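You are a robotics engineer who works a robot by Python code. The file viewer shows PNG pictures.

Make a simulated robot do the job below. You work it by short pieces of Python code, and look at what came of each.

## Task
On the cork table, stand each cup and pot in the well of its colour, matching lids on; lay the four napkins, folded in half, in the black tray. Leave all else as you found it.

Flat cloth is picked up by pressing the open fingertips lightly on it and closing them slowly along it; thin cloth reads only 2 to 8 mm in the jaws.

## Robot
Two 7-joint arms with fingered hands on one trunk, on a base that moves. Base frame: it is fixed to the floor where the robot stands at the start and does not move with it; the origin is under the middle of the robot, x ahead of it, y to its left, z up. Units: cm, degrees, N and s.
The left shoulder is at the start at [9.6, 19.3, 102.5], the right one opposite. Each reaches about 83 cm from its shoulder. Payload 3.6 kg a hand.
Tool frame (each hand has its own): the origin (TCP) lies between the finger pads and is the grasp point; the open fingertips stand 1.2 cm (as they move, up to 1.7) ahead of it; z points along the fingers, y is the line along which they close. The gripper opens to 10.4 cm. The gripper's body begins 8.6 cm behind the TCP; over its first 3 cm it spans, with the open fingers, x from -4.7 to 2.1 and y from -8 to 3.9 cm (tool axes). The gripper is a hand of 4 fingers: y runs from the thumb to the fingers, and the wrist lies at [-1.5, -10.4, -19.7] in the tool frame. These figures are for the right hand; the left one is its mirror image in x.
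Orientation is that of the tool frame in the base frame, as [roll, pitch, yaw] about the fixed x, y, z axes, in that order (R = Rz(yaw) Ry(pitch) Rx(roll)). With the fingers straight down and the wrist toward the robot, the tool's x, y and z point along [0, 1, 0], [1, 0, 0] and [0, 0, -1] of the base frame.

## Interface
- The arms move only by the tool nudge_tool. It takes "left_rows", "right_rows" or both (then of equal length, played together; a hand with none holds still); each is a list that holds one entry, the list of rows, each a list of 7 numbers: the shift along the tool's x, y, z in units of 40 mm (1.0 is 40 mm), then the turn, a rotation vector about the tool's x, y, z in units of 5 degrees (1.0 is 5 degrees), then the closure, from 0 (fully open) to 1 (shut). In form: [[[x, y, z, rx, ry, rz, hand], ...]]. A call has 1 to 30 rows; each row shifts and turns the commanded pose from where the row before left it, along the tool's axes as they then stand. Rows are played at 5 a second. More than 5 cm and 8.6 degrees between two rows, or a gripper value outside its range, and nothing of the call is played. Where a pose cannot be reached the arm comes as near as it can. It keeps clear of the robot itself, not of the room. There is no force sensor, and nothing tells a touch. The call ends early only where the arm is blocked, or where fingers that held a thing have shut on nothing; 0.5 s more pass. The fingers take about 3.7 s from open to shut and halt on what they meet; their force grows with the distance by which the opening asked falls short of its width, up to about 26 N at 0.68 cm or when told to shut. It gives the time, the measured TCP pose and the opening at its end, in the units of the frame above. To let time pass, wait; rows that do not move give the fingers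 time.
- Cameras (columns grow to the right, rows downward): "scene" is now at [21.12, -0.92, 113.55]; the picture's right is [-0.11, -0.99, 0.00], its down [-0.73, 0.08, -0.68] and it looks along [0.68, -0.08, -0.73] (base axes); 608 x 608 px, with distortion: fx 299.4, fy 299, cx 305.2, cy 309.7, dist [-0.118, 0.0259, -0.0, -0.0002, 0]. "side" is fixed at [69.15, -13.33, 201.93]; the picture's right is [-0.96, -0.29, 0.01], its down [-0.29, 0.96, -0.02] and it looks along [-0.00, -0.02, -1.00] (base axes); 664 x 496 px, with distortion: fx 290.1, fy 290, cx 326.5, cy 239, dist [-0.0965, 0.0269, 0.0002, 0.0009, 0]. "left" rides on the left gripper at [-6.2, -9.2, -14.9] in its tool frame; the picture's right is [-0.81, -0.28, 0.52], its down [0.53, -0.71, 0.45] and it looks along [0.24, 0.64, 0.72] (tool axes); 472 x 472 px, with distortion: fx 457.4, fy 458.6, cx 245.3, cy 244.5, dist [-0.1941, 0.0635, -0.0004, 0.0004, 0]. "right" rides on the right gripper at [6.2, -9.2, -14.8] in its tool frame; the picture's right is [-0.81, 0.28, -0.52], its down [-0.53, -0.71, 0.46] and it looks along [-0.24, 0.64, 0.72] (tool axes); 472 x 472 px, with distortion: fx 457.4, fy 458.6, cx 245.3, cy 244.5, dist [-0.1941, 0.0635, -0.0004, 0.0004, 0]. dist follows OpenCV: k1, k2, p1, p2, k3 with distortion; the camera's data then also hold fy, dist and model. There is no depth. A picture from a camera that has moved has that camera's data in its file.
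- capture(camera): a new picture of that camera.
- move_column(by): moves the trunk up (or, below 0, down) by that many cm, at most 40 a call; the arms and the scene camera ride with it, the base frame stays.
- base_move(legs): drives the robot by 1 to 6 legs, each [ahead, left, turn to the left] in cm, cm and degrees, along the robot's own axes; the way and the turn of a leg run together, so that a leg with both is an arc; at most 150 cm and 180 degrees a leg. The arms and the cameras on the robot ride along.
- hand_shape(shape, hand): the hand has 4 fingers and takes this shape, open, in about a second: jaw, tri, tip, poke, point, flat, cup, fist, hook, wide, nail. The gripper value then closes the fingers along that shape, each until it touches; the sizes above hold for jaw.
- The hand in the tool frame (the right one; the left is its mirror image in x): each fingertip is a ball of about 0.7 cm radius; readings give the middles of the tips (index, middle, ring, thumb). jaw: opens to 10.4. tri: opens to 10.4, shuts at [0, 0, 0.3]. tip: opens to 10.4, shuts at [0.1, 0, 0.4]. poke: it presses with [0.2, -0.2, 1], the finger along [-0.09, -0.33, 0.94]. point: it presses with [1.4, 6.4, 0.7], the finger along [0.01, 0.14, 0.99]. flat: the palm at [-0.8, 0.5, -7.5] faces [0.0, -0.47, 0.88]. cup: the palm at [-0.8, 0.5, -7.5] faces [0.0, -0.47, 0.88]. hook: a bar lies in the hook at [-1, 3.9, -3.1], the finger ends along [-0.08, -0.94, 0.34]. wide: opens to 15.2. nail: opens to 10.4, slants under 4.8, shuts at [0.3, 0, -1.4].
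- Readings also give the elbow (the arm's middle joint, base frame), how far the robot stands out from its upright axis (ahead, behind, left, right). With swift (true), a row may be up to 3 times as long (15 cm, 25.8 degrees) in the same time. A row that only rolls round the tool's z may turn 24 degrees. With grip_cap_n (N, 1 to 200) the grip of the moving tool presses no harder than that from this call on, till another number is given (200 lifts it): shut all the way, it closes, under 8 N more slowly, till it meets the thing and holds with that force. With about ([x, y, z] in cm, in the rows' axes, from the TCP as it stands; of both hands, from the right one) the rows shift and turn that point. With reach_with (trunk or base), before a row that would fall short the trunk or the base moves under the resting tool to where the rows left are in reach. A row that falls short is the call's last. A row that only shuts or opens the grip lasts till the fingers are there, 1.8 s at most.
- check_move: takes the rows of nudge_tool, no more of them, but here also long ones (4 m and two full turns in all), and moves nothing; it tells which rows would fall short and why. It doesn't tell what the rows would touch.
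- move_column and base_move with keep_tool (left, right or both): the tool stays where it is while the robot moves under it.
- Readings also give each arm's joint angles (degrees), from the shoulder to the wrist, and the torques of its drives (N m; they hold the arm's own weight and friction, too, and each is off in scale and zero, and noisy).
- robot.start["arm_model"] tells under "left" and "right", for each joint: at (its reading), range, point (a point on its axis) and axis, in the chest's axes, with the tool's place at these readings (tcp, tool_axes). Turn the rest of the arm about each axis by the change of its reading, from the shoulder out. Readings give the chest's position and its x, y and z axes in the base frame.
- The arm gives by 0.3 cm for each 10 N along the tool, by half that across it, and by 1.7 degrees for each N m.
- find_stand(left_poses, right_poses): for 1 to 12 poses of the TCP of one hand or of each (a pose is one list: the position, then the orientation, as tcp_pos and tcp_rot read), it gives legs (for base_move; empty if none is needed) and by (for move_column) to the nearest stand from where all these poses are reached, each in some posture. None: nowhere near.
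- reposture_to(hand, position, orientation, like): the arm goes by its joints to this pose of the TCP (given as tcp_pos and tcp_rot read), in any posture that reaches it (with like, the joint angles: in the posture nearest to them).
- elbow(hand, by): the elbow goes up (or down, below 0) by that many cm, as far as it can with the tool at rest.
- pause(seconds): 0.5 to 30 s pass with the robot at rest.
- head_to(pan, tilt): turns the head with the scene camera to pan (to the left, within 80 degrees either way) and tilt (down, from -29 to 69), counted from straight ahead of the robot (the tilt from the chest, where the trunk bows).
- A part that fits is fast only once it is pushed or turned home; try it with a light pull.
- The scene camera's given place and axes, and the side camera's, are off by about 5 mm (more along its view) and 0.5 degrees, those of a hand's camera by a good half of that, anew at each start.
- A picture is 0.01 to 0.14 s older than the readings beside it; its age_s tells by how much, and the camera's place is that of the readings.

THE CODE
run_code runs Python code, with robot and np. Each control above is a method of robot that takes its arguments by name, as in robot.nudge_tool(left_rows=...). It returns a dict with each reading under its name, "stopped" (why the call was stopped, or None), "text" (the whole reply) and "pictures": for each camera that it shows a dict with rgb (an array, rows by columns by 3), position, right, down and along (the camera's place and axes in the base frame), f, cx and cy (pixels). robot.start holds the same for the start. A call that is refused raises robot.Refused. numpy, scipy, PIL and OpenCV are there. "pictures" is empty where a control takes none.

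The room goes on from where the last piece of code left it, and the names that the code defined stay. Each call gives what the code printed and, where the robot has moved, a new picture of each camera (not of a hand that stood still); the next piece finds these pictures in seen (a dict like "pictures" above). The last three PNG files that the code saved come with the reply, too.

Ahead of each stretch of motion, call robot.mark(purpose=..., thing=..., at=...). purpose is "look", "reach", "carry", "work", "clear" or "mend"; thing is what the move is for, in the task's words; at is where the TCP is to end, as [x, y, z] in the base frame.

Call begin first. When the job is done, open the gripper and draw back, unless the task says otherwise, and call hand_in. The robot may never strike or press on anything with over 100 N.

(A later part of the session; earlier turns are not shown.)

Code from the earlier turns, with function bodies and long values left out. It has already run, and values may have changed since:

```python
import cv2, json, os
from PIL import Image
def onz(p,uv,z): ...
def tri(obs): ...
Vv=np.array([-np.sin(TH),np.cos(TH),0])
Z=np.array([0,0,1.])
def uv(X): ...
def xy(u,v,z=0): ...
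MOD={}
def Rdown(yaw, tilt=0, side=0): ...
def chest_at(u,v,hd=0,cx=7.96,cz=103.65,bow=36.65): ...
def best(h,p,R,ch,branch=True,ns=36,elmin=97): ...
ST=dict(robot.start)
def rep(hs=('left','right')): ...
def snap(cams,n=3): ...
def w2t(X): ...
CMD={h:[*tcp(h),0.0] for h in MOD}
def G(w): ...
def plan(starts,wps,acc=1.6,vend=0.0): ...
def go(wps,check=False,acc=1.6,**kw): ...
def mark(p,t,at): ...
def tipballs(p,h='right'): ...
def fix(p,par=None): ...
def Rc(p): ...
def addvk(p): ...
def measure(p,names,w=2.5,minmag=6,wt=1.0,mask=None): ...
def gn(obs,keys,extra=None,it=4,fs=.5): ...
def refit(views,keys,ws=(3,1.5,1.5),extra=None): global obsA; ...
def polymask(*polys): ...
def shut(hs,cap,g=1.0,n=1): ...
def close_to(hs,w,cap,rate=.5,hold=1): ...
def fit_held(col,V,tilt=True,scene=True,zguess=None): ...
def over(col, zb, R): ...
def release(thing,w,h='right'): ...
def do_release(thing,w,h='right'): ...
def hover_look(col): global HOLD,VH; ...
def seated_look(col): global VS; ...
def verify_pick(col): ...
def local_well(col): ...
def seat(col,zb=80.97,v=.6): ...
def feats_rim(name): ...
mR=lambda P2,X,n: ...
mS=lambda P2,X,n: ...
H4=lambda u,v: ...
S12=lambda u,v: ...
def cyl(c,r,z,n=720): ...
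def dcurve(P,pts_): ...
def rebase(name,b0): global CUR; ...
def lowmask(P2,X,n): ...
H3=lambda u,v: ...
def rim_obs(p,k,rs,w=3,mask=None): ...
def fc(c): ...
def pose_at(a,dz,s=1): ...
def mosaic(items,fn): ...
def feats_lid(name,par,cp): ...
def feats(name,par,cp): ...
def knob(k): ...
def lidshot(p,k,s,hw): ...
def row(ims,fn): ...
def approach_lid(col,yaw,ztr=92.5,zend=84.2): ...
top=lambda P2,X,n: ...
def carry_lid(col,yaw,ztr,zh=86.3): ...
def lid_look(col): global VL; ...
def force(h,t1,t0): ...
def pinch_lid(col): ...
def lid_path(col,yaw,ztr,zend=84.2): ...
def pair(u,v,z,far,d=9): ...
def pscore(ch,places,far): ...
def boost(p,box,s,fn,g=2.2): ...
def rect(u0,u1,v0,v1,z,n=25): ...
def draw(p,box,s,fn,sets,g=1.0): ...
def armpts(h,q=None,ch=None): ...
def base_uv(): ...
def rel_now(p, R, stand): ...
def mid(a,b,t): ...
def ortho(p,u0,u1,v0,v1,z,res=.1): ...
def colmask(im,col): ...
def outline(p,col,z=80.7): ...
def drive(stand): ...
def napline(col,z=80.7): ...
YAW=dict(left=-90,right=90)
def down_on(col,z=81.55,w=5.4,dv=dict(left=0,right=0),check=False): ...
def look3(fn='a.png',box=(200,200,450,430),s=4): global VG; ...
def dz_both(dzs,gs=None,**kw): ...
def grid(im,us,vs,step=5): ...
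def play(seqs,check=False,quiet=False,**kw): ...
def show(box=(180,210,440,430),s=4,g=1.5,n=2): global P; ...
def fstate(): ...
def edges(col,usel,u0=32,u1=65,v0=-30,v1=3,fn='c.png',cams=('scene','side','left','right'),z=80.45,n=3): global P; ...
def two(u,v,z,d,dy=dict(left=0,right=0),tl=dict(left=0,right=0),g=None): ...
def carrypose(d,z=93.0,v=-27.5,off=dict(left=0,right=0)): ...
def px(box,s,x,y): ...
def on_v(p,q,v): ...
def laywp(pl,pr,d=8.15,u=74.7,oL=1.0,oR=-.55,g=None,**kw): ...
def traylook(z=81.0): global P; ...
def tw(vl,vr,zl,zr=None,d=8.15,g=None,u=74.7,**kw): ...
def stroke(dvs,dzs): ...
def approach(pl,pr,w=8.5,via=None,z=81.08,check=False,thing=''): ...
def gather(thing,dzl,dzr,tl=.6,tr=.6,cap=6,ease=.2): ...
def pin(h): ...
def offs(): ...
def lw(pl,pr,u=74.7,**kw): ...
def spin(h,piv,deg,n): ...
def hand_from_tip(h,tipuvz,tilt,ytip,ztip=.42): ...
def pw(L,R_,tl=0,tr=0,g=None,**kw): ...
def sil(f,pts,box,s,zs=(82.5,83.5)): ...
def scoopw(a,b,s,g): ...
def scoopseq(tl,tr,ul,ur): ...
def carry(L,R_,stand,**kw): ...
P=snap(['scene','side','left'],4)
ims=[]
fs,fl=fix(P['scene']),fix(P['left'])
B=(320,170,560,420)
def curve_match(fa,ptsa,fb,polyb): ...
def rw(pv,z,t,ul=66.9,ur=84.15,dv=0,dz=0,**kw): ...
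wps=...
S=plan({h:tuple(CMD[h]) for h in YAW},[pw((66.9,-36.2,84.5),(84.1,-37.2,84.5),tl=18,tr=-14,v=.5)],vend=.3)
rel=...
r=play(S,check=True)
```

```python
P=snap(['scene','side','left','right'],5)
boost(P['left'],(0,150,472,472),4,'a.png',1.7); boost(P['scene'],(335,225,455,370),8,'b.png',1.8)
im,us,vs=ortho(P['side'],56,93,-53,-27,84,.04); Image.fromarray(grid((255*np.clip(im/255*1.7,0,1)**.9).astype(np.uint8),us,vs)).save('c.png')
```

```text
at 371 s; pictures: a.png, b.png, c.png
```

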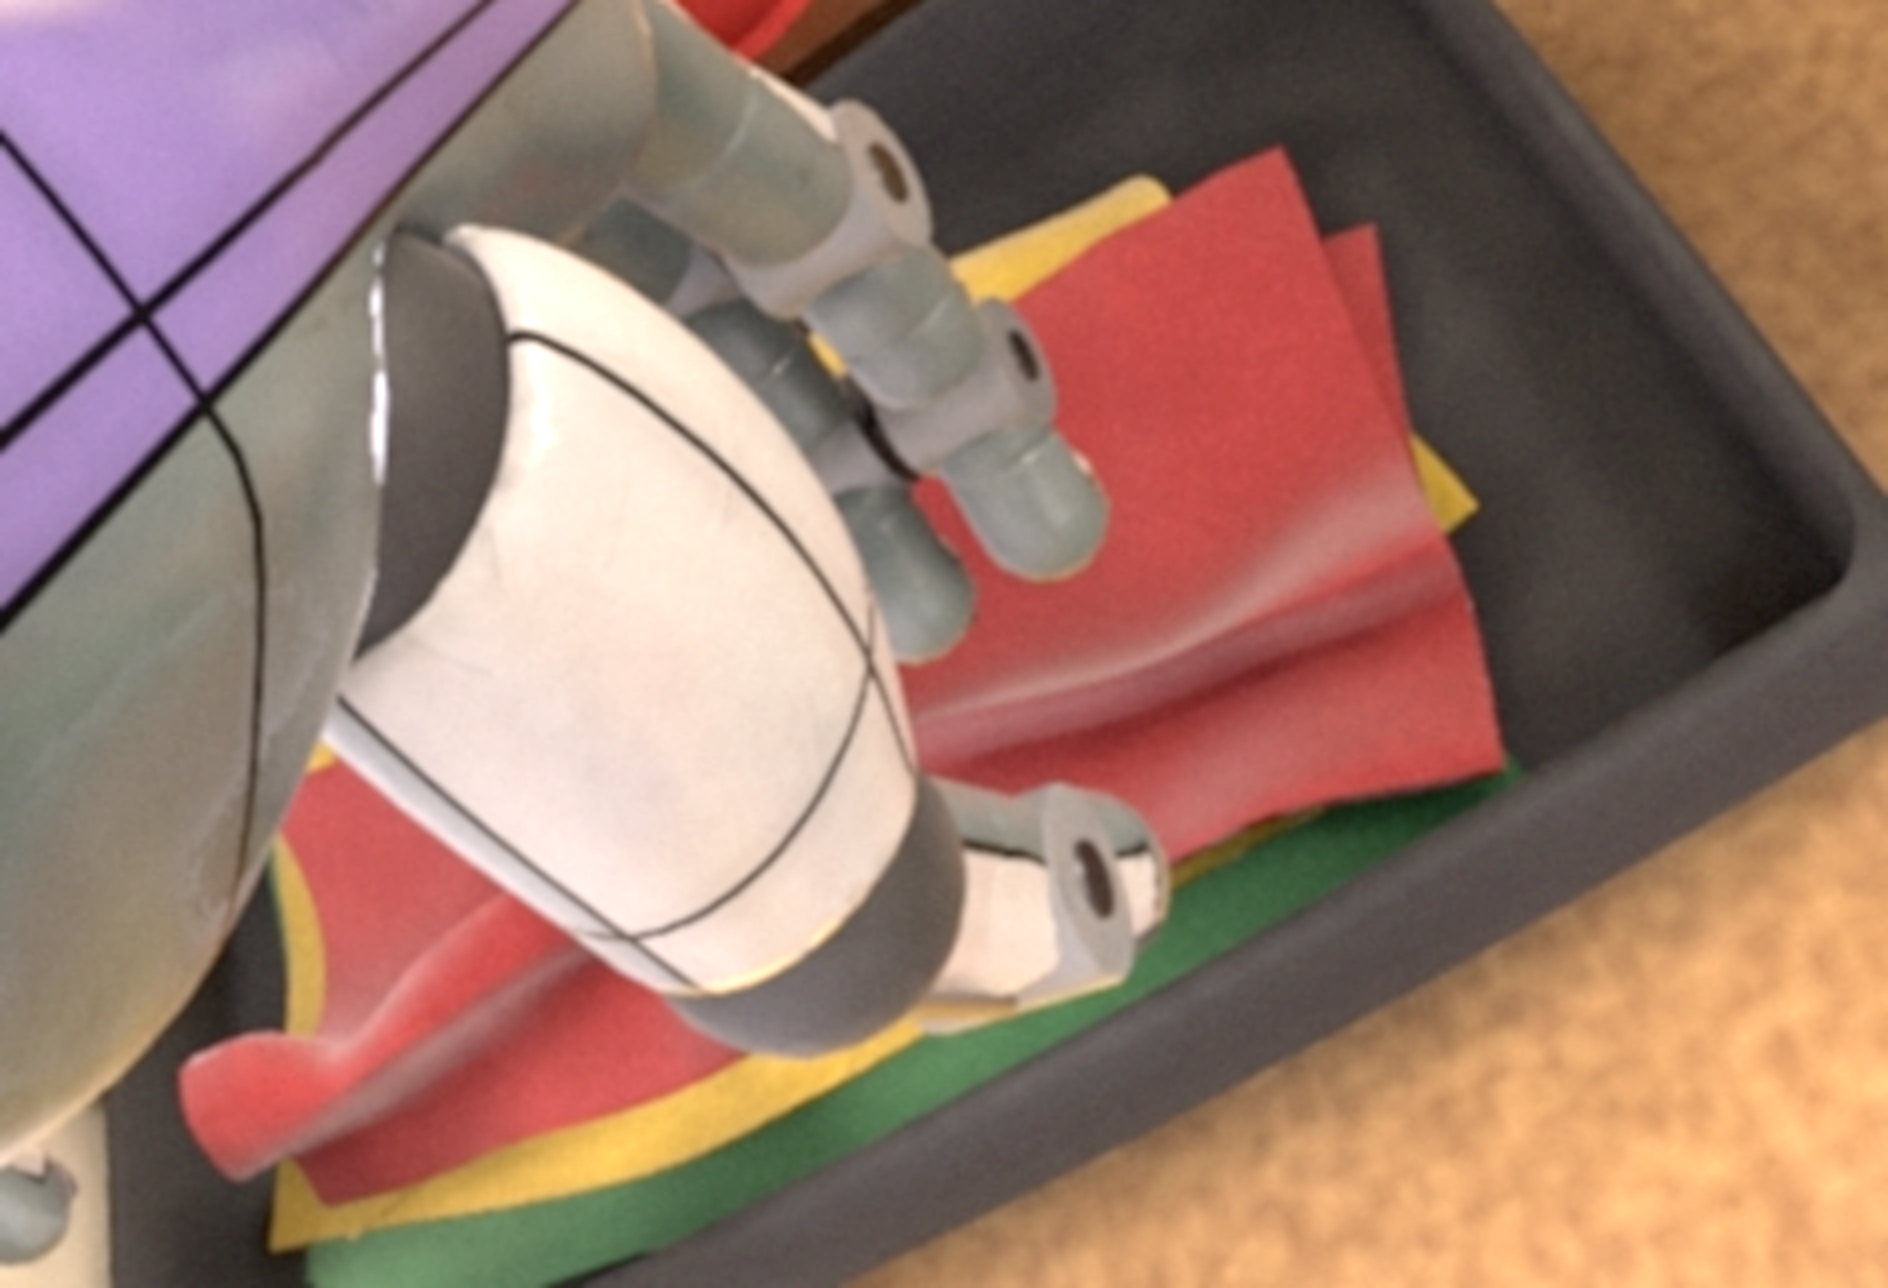

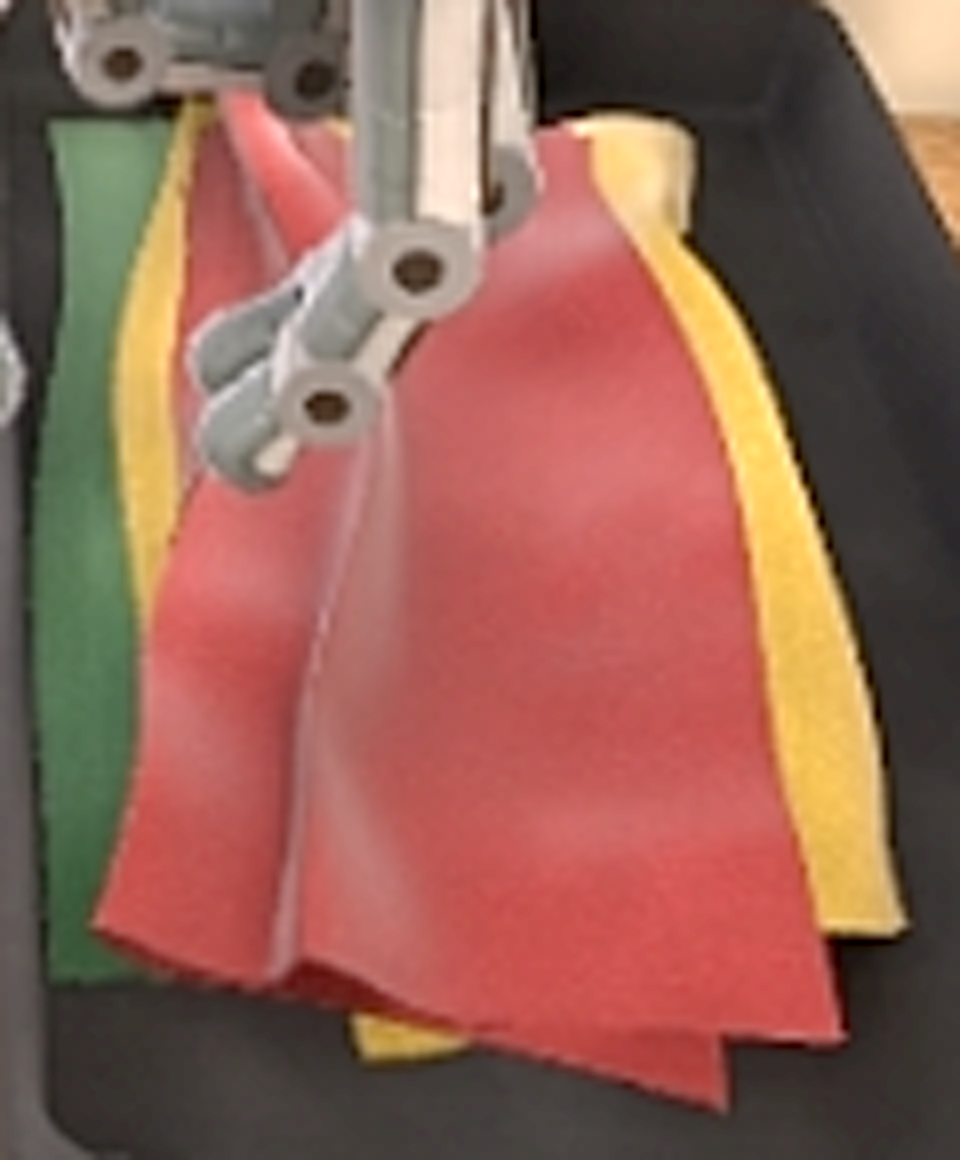

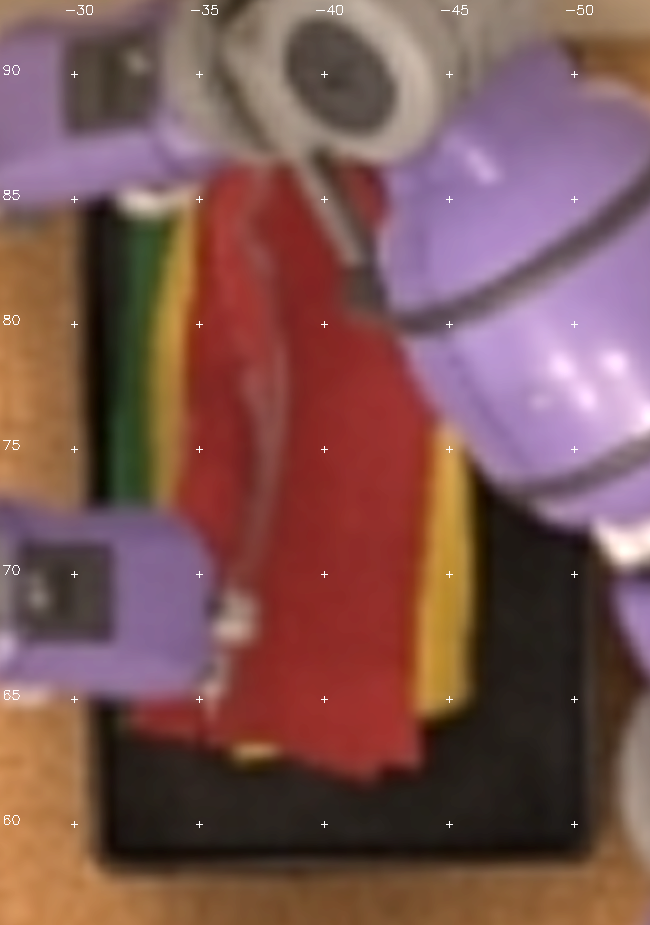

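```python
def lead(a,b,ul=70.3,ur=83.3,t=12,**kw):
    return dict(left=(*hand_from_tip('left',(ul,*a),t,-2.05,.3),None),right=(*hand_from_tip('right',(ur,*b),-t,1.92,.37),None),**kw)
wps=[lead((-39.3,88.0),(-39.8,88.6),v=2.2,b=1.5),lead((-39.6,84.6),(-40.2,84.8),v=1.1,b=.7),lead((-37.2,83.85),(-37.8,84.05),v=.7,b=.6),lead((-35.0,83.3),(-35.3,83.45),v=.7,b=.5),lead((-33.3,83.05),(-33.1,83.1),v=.6),lead((-33.4,85.0),(-33.2,85.0),v=.7,b=.8),lead((-30.5,89.5),(-30.3,89.5),t=4,v=1.8)]
r=go(wps,check=True)
if 'every row is in reach' in r['text']:
    mark('work','red napkin',(wps[4]['left'][0]+wps[4]['right'][0])/2)
    go(wps); rep(['left','right'])
    traylook(82.8)
```

```text
Traceback (most recent call last):
  File "code161", line 3, in <module>
    wps=[lead((-39.3,88.0),(-39.8,88.6),v=2.2,b=1.5),lead((-39.6,84.6),(-40.2,84.8),v=1.1,b=.7),lead((-37.2,83.85),(-37.8,84.05),v=.7,b=.6),lead((-35.0,83.3),(-35.3,83.45),v=.7,b=.5),lead((-33.3,83.05),(-33.1,83.1),v=.6),lead((-33.4,85.0),(-33.2,85.0),v=.7,b=.8),lead((-30.5,89.5),(-30.3,89.5),t=4,v=1.8)]
         ~~~~^^^^^^^^^^^^^^^^^^^^^^^^^^^^^^^^^^^^^^^
TypeError: lead() got multiple values for argument 'b'
at 371 s; pictures: none, as the robot has not moved
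```

```python
def lead(ql,qr,ul=70.3,ur=83.3,t=12,**kw):
    return dict(left=(*hand_from_tip('left',(ul,*ql),t,-2.05,.3),None),right=(*hand_from_tip('right',(ur,*qr),-t,1.92,.37),None),**kw)
wps=[lead((-39.3,88.0),(-39.8,88.6),v=2.2,b=1.5),lead((-39.6,84.6),(-40.2,84.8),v=1.1,b=.7),lead((-37.2,83.85),(-37.8,84.05),v=.7,b=.6),lead((-35.0,83.3),(-35.3,83.45),v=.7,b=.5),lead((-33.3,83.05),(-33.1,83.1),v=.6),lead((-33.4,85.0),(-33.2,85.0),v=.7,b=.8),lead((-30.5,89.5),(-30.3,89.5),t=4,v=1.8)]
r=go(wps,check=True)
if 'every row is in reach' in r['text']:
    mark('work','red napkin',(wps[4]['left'][0]+wps[4]['right'][0])/2)
    go(wps); rep(['left','right'])
    traylook(82.8)
```

```text
27 rows; every row is in reach
left fingertips at the last pose, as now bent (base frame): [[76.4, -12.6, 89.7], [78.2, -12.1, 89.7], [78.8, -8.8, 95.4], [76.2, -8.6, 89.5]]
right fingertips at the last pose, as now bent (base frame): [[87.6, -4.9, 89.4], [89.3, -4.3, 89.4], [91.5, -5.9, 95.5], [89.6, -8.3, 89.8]]
left rows 27 err [-0.07  0.03  0.01] [0.1 0.  0. ]
right rows 27 err [-0.04 -0.02 -0.01] [-0.   0.1  0. ]
t 377.4 stopped None base [ 17.99 -29.97] 9.6 chest [33.71, -20.06, 103.7]
left [ 70.2  -32.56  89.95] yaw -90.0 zaxis [0.0, -0.068, -0.998] w 2.59 q [131.2, 17.0, -84.8, 83.3, 117.2, -63.1, -37.3]
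right [ 83.23 -32.28  89.99] yaw 90.0 zaxis [-0.002, -0.07, -0.998] w 2.46 q [123.0, 29.9, -65.2, 61.4, 101.1, -87.0, -48.3]
at 377 s; pictures: scene, right, left, side, a.png, b.png
```

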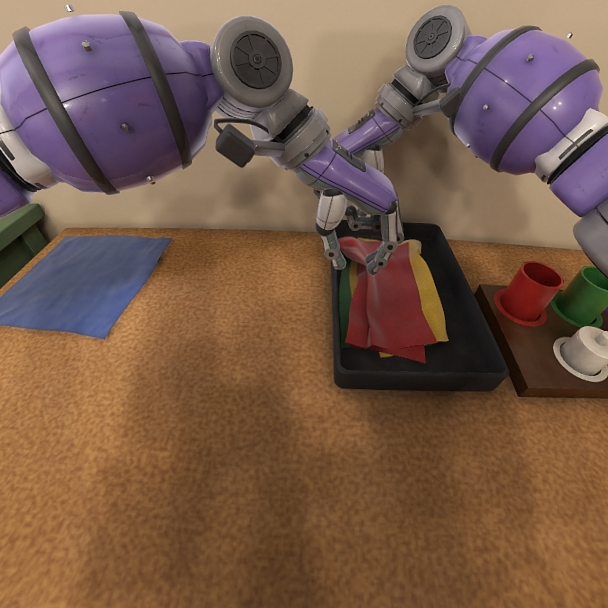

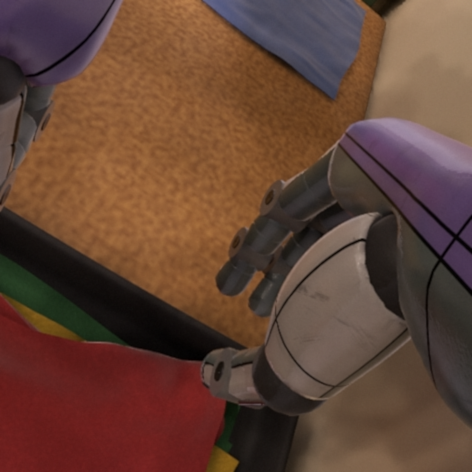

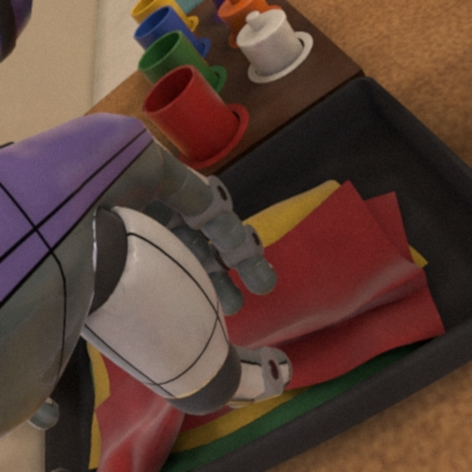

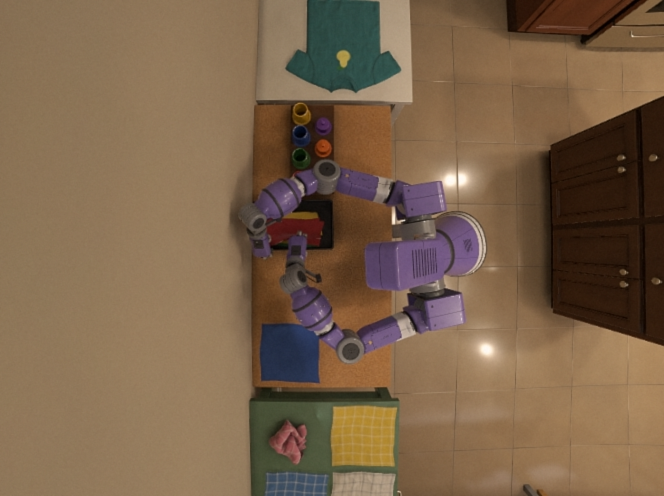

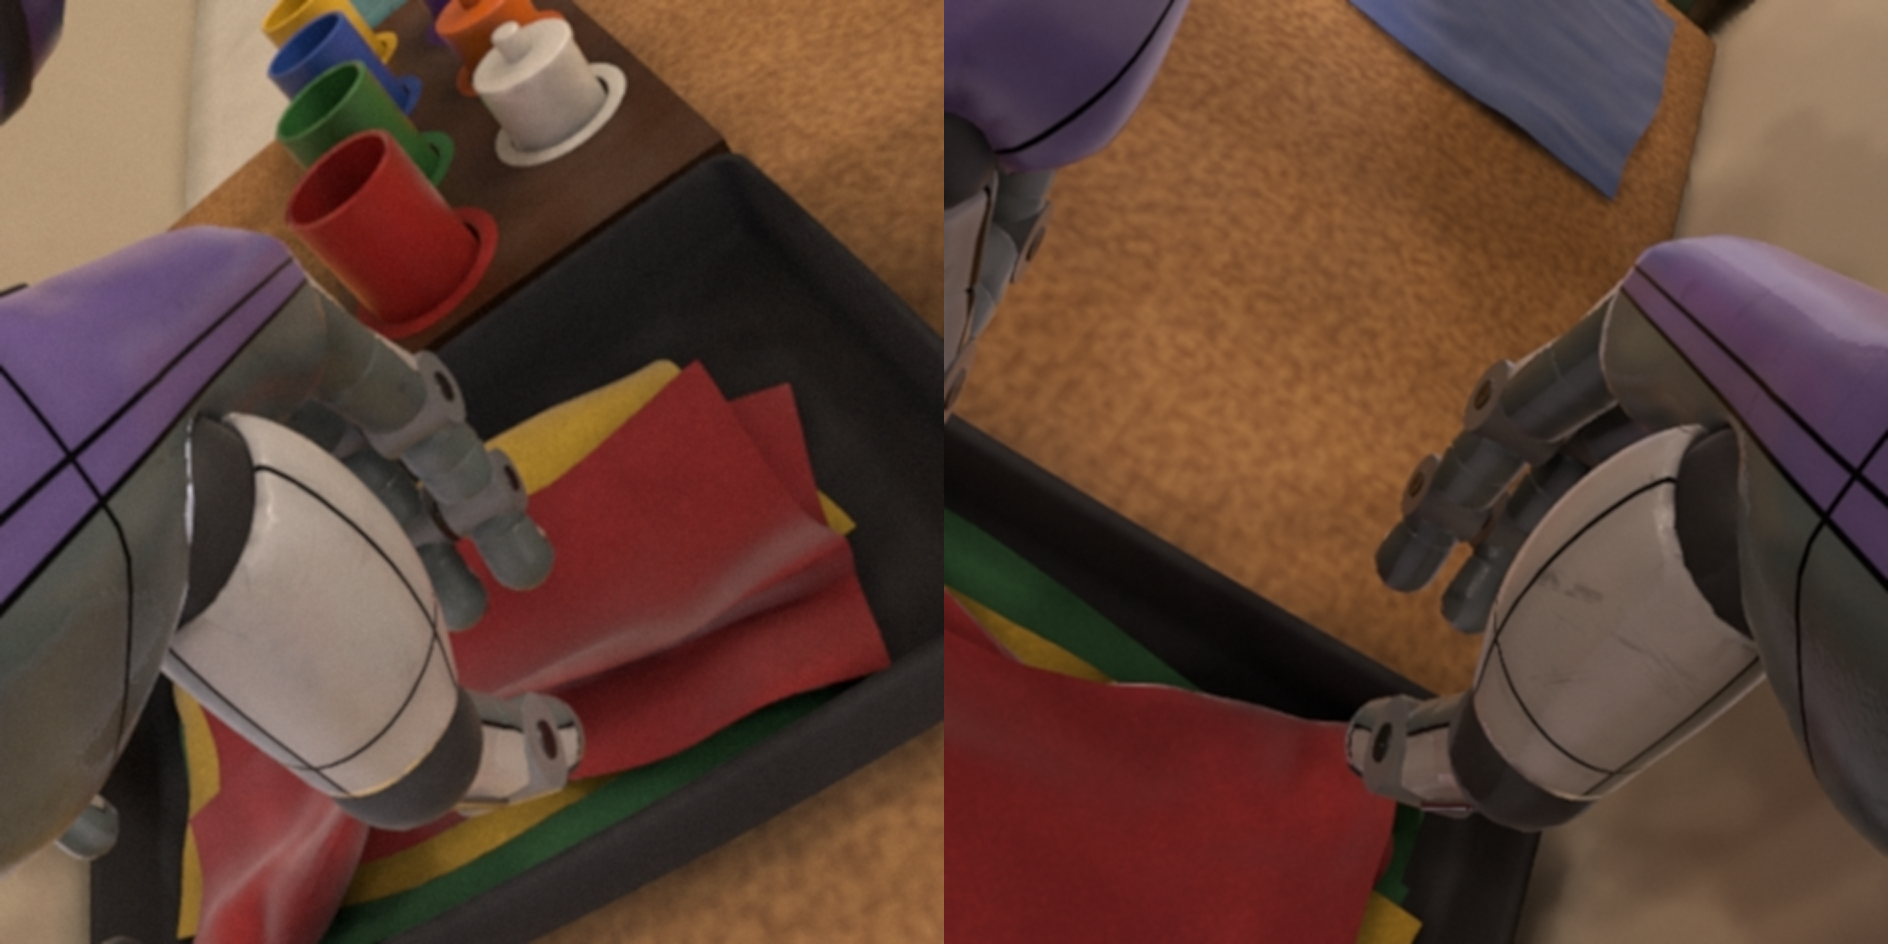

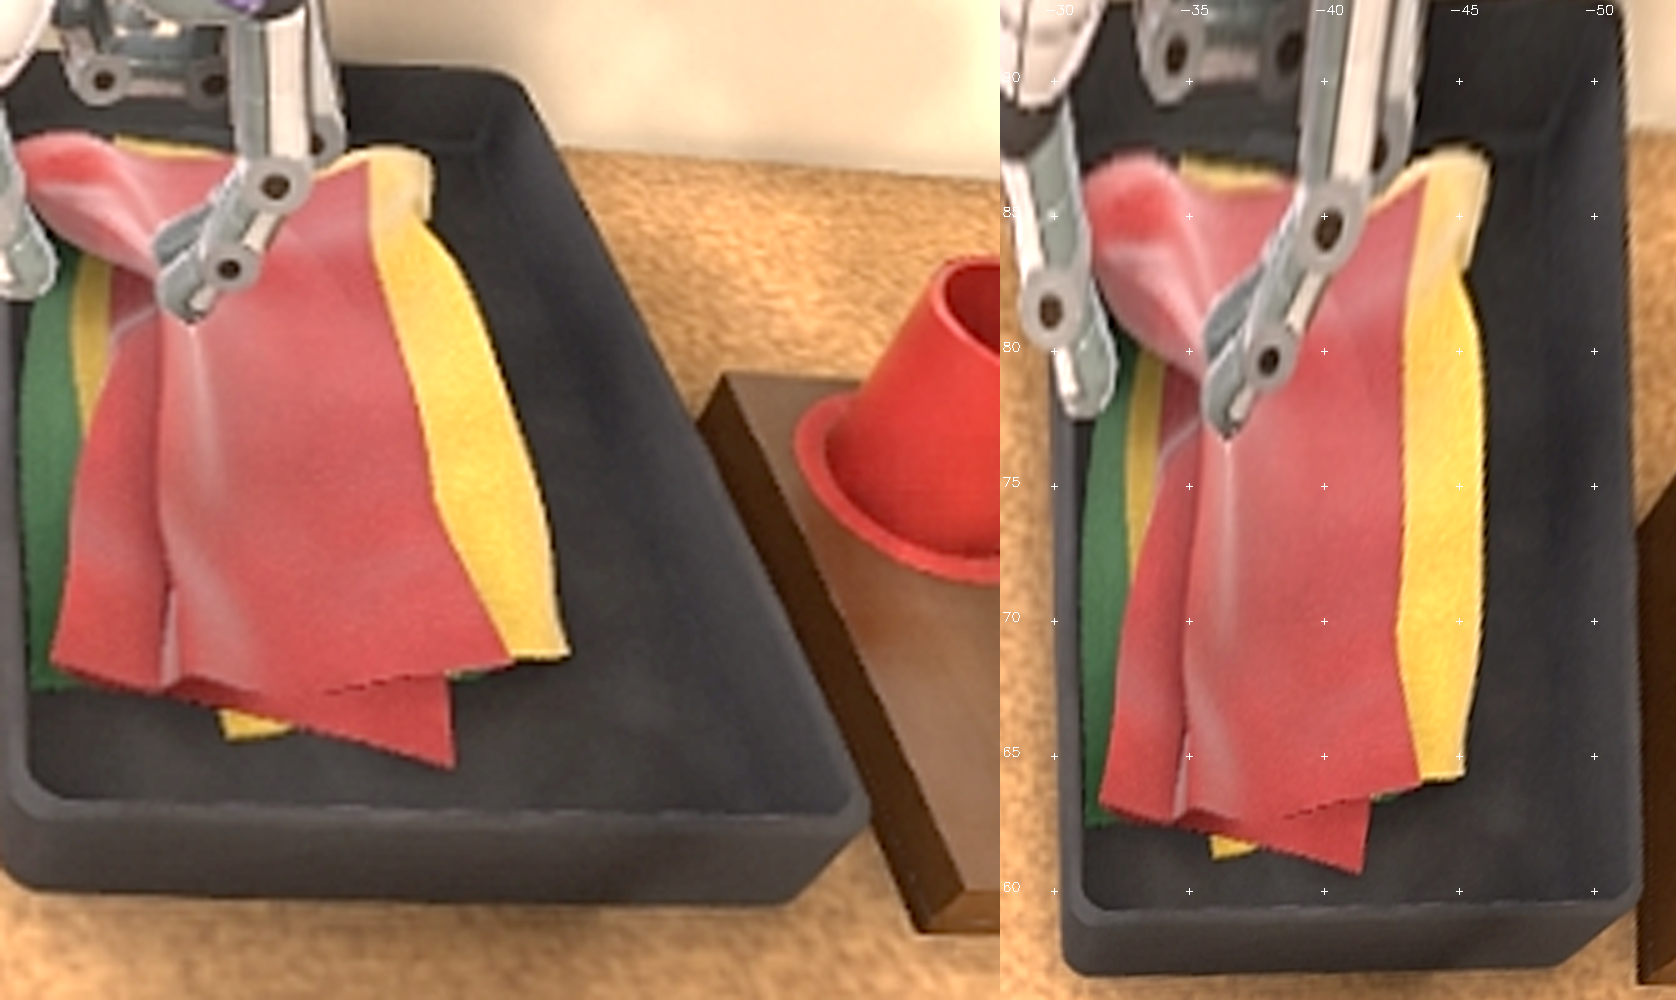

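```python
B=(335,210,535,410); fs,fl,fr=fix(P['scene']),fix(P['left']),fix(P['right'])
for n,a,b in [('top near',(513,660),(697,362)),('bot near',(453,768),(789,384)),('fold near',(51,662),(889,665)),('ridge near',(180,678),(845,541)),('yellow near fold',(568,655),(668,361)),('yellowL',(226,738),(855,527)),('kink',(436,500),(540,490))]:
    X,e=tri([(fs,px(B,5,*a)),(fl,px((0,0),2,*b))]); print(n,uv(X).round(2),e)
P=snap(['scene','side','left','right'],5)
boost(P['left'],(0,150,472,472),4,'a.png',1.7); boost(P['scene'],(335,225,455,370),8,'b.png',1.8)
im,us,vs=ortho(P['side'],56,93,-53,-27,83.5,.04); Image.fromarray(np.hstack([grid((255*np.clip(im/255*1.7,0,1)**.9).astype(np.uint8),us,vs)[:925],cv2.resize((255*np.clip(np.asarray(P['right']['rgb'])[240:472,0:300]/255*2.2,0,1)).astype(np.uint8),(1196,925),interpolation=cv2.INTER_CUBIC)])).save('c.png')
```

```text
top near [ 63.96 -43.5   82.86] [array([-0.4,  0.3]), array([-0.8, -0.5])]
bot near [ 61.85 -42.09  81.06] [array([-0.,  0.]), array([-0.1, -0.1])]
fold near [ 64.   -31.8   81.91] [array([ 0.2, -0.1]), array([0.5, 0.4])]
ridge near [ 63.24 -35.02  82.59] [array([ 0.7, -0.5]), array([1.7, 1.2])]
yellow near fold [ 64.79 -45.39  81.96] [array([-1.1,  1. ]), array([-2.4, -1.6])]
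yellowL [ 62.71 -36.43  80.74] [array([ 0.2, -0.1]), array([0.5, 0.4])]
kink [ 70.62 -43.23  81.91] [array([ 0.5, -0.6]), array([1.4, 0.9])]
at 377 s; pictures: a.png, b.png, c.png
```

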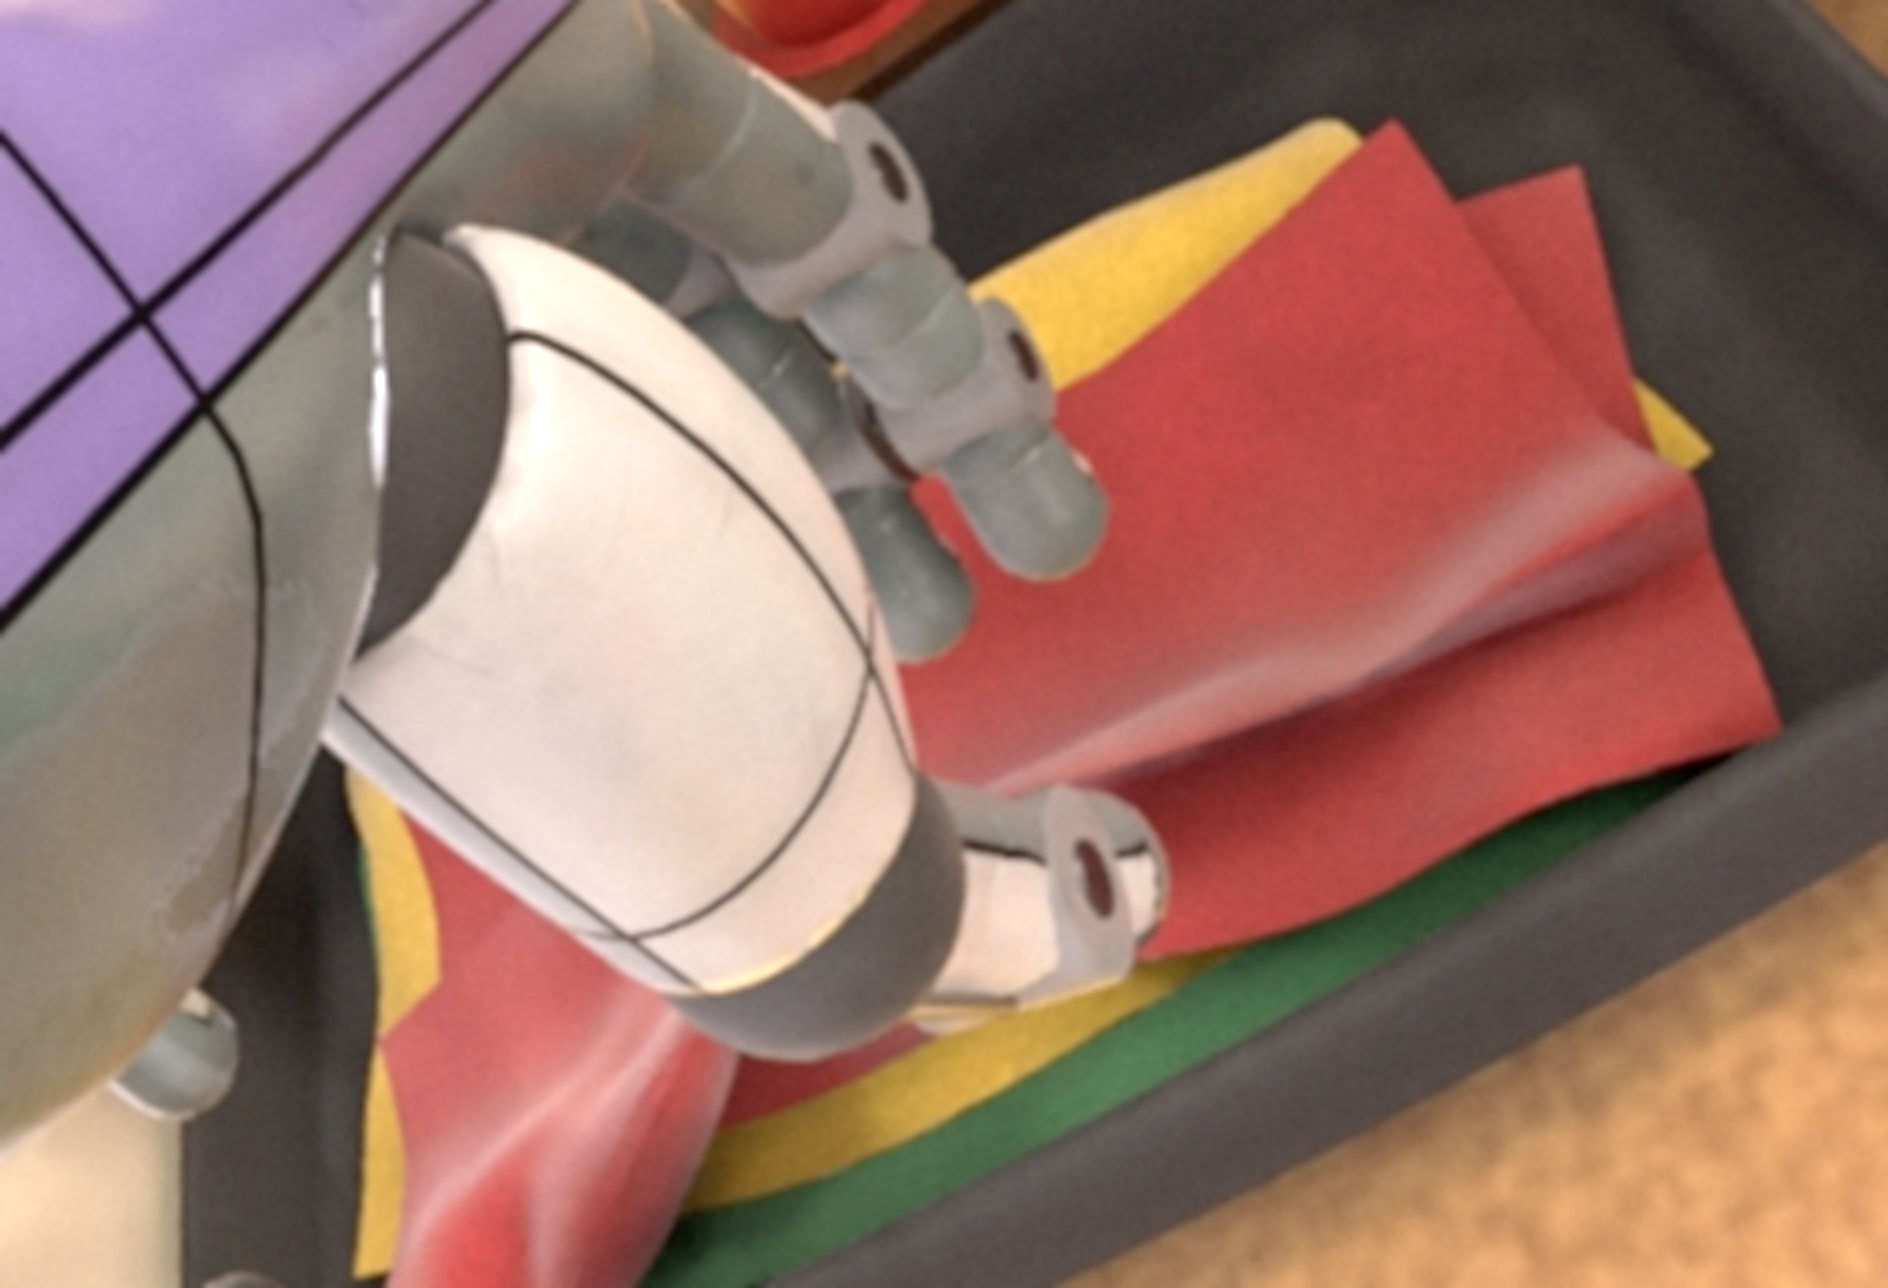

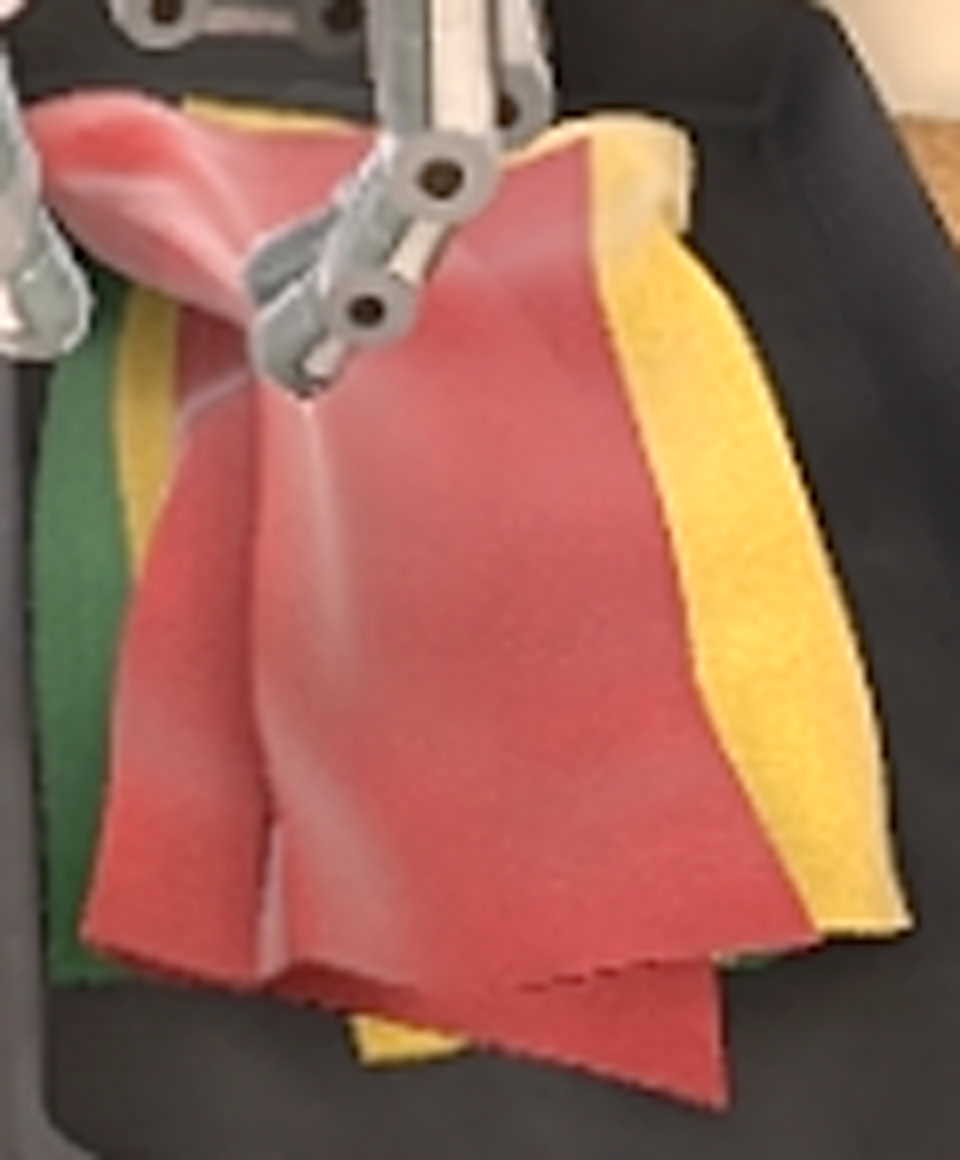

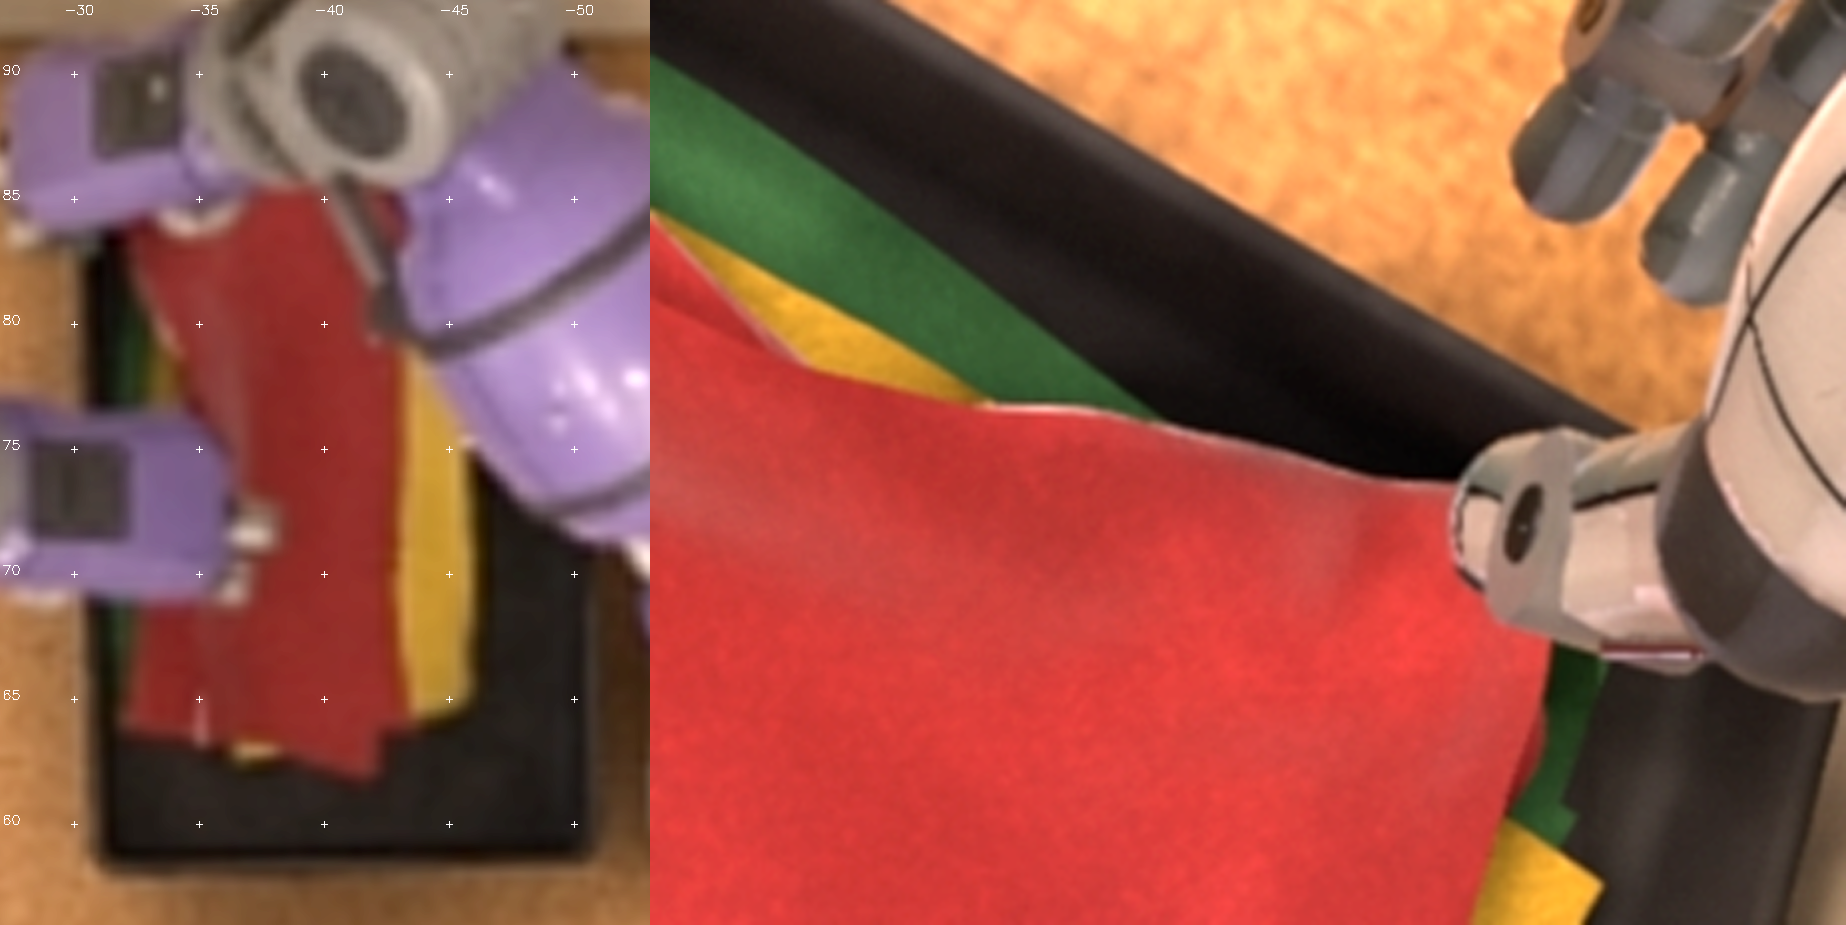

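```python
fs,fl,fr=fix(P['scene']),fix(P['left']),fix(P['right'])
def curve_match(fa,ptsa,fb,polyb):
    pb=np.vstack([np.linspace(polyb[i],polyb[i+1],30) for i in range(len(polyb)-1)])
    for a in ptsa:
        rs=[tri([(fa,a),(fb,b)]) for b in pb]; i=int(np.argmin([np.abs(np.array(r[1])).sum() for r in rs])); print(uv(rs[i][0]).round(1),rs[i][1])
crest_s=[px((335,225),8,*q) for q in [(290,960),(275,810),(257,700),(253,600),(255,500),(262,390),(245,325),(170,292),(70,232),(40,160)]]
print('left/scene'); curve_match(fl,[px((0,150),4,*q) for q in [(1690,490),(1500,590),(1400,660),(1270,722),(1130,772),(737,1060),(705,1170),(645,1280)]],fs,crest_s)
print('right/scene'); curve_match(fr,[px((0,240),1196/300,x-650,y) for x,y in [(660,308),(810,368),(990,405),(1160,424),(1380,480)]],fs,crest_s)
for q in [(1690,490),(1400,660),(1130,772)]: print([uv(onz(fl,px((0,150),4,*q),z)[0]).round(1) for z in (82.5,83.5)])
ch=chest_at(*base_uv())
for h,u in (('left',67),('right',80),('left',62),('right',79)):
    print(h,u,[(v,z,round(float(best(h,xy(u,v,z),Rdown(YAW[h]),ch)[0]))) for v,z in ((-34,97),(-20,97),(-8,95),(-4,92),(-4,81),(0,81),(-15,83),(-20,103),(-35,103),(-47,95))])
print(MOD['right']['rng'])
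```

```text
left/scene
[ 63.3 -34.9  82.9] [array([-0.1, -0.1]), array([-0.1,  0. ])]
[ 66.1 -34.8  83.4] [array([0., 0.]), array([ 0., -0.])]
[ 67.7 -34.8  83.1] [array([0., 0.]), array([ 0., -0.])]
[ 69.6 -34.7  83.5] [array([-0.1, -0.1]), array([-0.,  0.])]
[ 71.5 -34.8  84. ] [array([0.1, 0.1]), array([ 0., -0.])]
[ 81.4 -36.2  79.9] [array([-0., -0.]), array([-0.,  0.])]
[ 87.  -37.8  73.8] [array([-0., -0.]), array([-0.,  0.])]
[ 95.2 -39.6  66.1] [array([-0., -0.]), array([-0.,  0.])]
right/scene
[ 75.  -35.1  84.6] [array([ 0.1, -0. ]), array([0., 0.])]
[ 76.7 -34.8  84.6] [array([ 0.1, -0.1]), array([0., 0.])]
[ 78.7 -33.9  83.7] [array([-0.,  0.]), array([-0., -0.])]
[ 80.8 -32.8  83. ] [array([ 0.2, -0.1]), array([0.1, 0. ])]
[ 83.9 -31.7  82.3] [array([ 0.1, -0.1]), array([0., 0.])]
[array([ 63.3, -35.1,  82.5]), array([ 63.4, -34.5,  83.5])]
[array([ 67.8, -35.2,  82.5]), array([ 67.6, -34.6,  83.5])]
[array([ 72. , -35.8,  82.5]), array([ 71.7, -35.2,  83.5])]
left 67 [(-34, 97, 34), (-20, 97, 35), (-8, 95, 32), (-4, 92, 31), (-4, 81, 40), (0, 81, 38), (-15, 83, 45), (-20, 103, 29), (-35, 103, 29), (-47, 95, 15)]
right 80 [(-34, 97, 30), (-20, 97, 33), (-8, 95, 11), (-4, 92, -99), (-4, 81, -99), (0, 81, -99), (-15, 83, 37), (-20, 103, 27), (-35, 103, 25), (-47, 95, 26)]
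left 62 [(-34, 97, 37), (-20, 97, 36), (-8, 95, 30), (-4, 92, 31), (-4, 81, 44), (0, 81, 40), (-15, 83, 45), (-20, 103, 31), (-35, 103, 32), (-47, 95, 19)]
right 79 [(-34, 97, 30), (-20, 97, 34), (-8, 95, 20), (-4, 92, -99), (-4, 81, 11), (0, 81, -99), (-15, 83, 39), (-20, 103, 28), (-35, 103, 26), (-47, 95, 26)]
[[ -66.  170.]
 [ -23.  147.]
 [-147.  147.]
 [   2.  144.]
 [-164.  164.]
 [-115.  115.]
 [-172.  172.]]
at 377 s; pictures: none, as the robot has not moved
```

```python
g0=G(3.1); Rl,Rr=Rdown(-90,1),Rdown(90,-3)
Tl,Tr=w2t(xy(67.0,-35.55,82.95)),w2t(xy(77.9,-35.45,83.45))
S=plan({h:tuple(CMD[h]) for h in YAW},[dict(left=(Tl+2.8*Z,Rl,g0),right=(Tr+2.8*Z,Rr,g0),v=1.8,b=1.2),dict(left=(Tl,None,None),right=(Tr,None,None),v=.8)])
for k in (0,.2,.4,.6,.8,1,1,1,1):
    S['left'].append((Tl+.6*k*Vv+.05*k*Z,Rl,1.)); S['right'].append((Tr+.1*k*Vv,Rr,1.))
r=play(S,check=True)
if 'every row is in reach' in r['text']:
    mark('mend','red napkin',(Tl+Tr)/2); t0={h:ST[h+'_joint torques'] for h in YAW}
    play(S,grip_cap_n=6); fstate(); print({h:pin(h).round(2) for h in YAW})
    traylook(82.5)
```

```text
17 rows; every row is in reach
left fingertips at the last pose, as now bent (base frame): [[74.0, -15.9, 82.6], [75.7, -15.4, 82.6], [76.4, -12.3, 88.5], [73.7, -11.9, 82.6]]
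right fingertips at the last pose, as now bent (base frame): [[83.4, -9.5, 82.9], [85.1, -8.9, 82.9], [87.3, -10.7, 88.9], [85.4, -12.9, 83.2]]
left rows 17 err [-0.04 -0.04 -0.02] [-0.2  0.1 -0.1]
right rows 17 err [-0.07  0.01 -0.02] [-0.  -0.2  0.1]
t 382.8 stopped None base [ 17.99 -29.97] 9.6 chest [33.72, -20.06, 103.66]
left [ 66.93 -35.04  82.98] yaw -90.1 zaxis [-0.004, -0.021, -1.0] w 0.0 q [128.0, 15.7, -91.7, 91.4, 109.5, -54.4, -30.1]
right [ 77.8  -35.4   83.43] yaw 90.1 zaxis [0.004, -0.054, -0.999] w 0.0 q [112.5, 44.2, -65.7, 85.0, 101.2, -77.9, -43.0]
left [ 1.2 -0.1  0.5] [[-1.0, 0.22, 0.45], [0.73, 0.19, 0.49], [2.46, -0.44, -6.6], [0.04, -1.12, 0.35]] [82.54 82.49 89.56 82.61]
right [-1.3  0.7  2.1] [[1.02, 0.05, 0.36], [-0.88, 0.31, 0.59], [-2.51, -0.51, -6.57], [-0.1, -1.2, 0.42]] [83.06 82.83 90.03 83.08]
{'left': array([ 66.91, -34.54,  82.56]), 'right': array([ 77.85, -35.87,  83.01])}
at 383 s; pictures: scene, right, left, side, a.png, b.png
```

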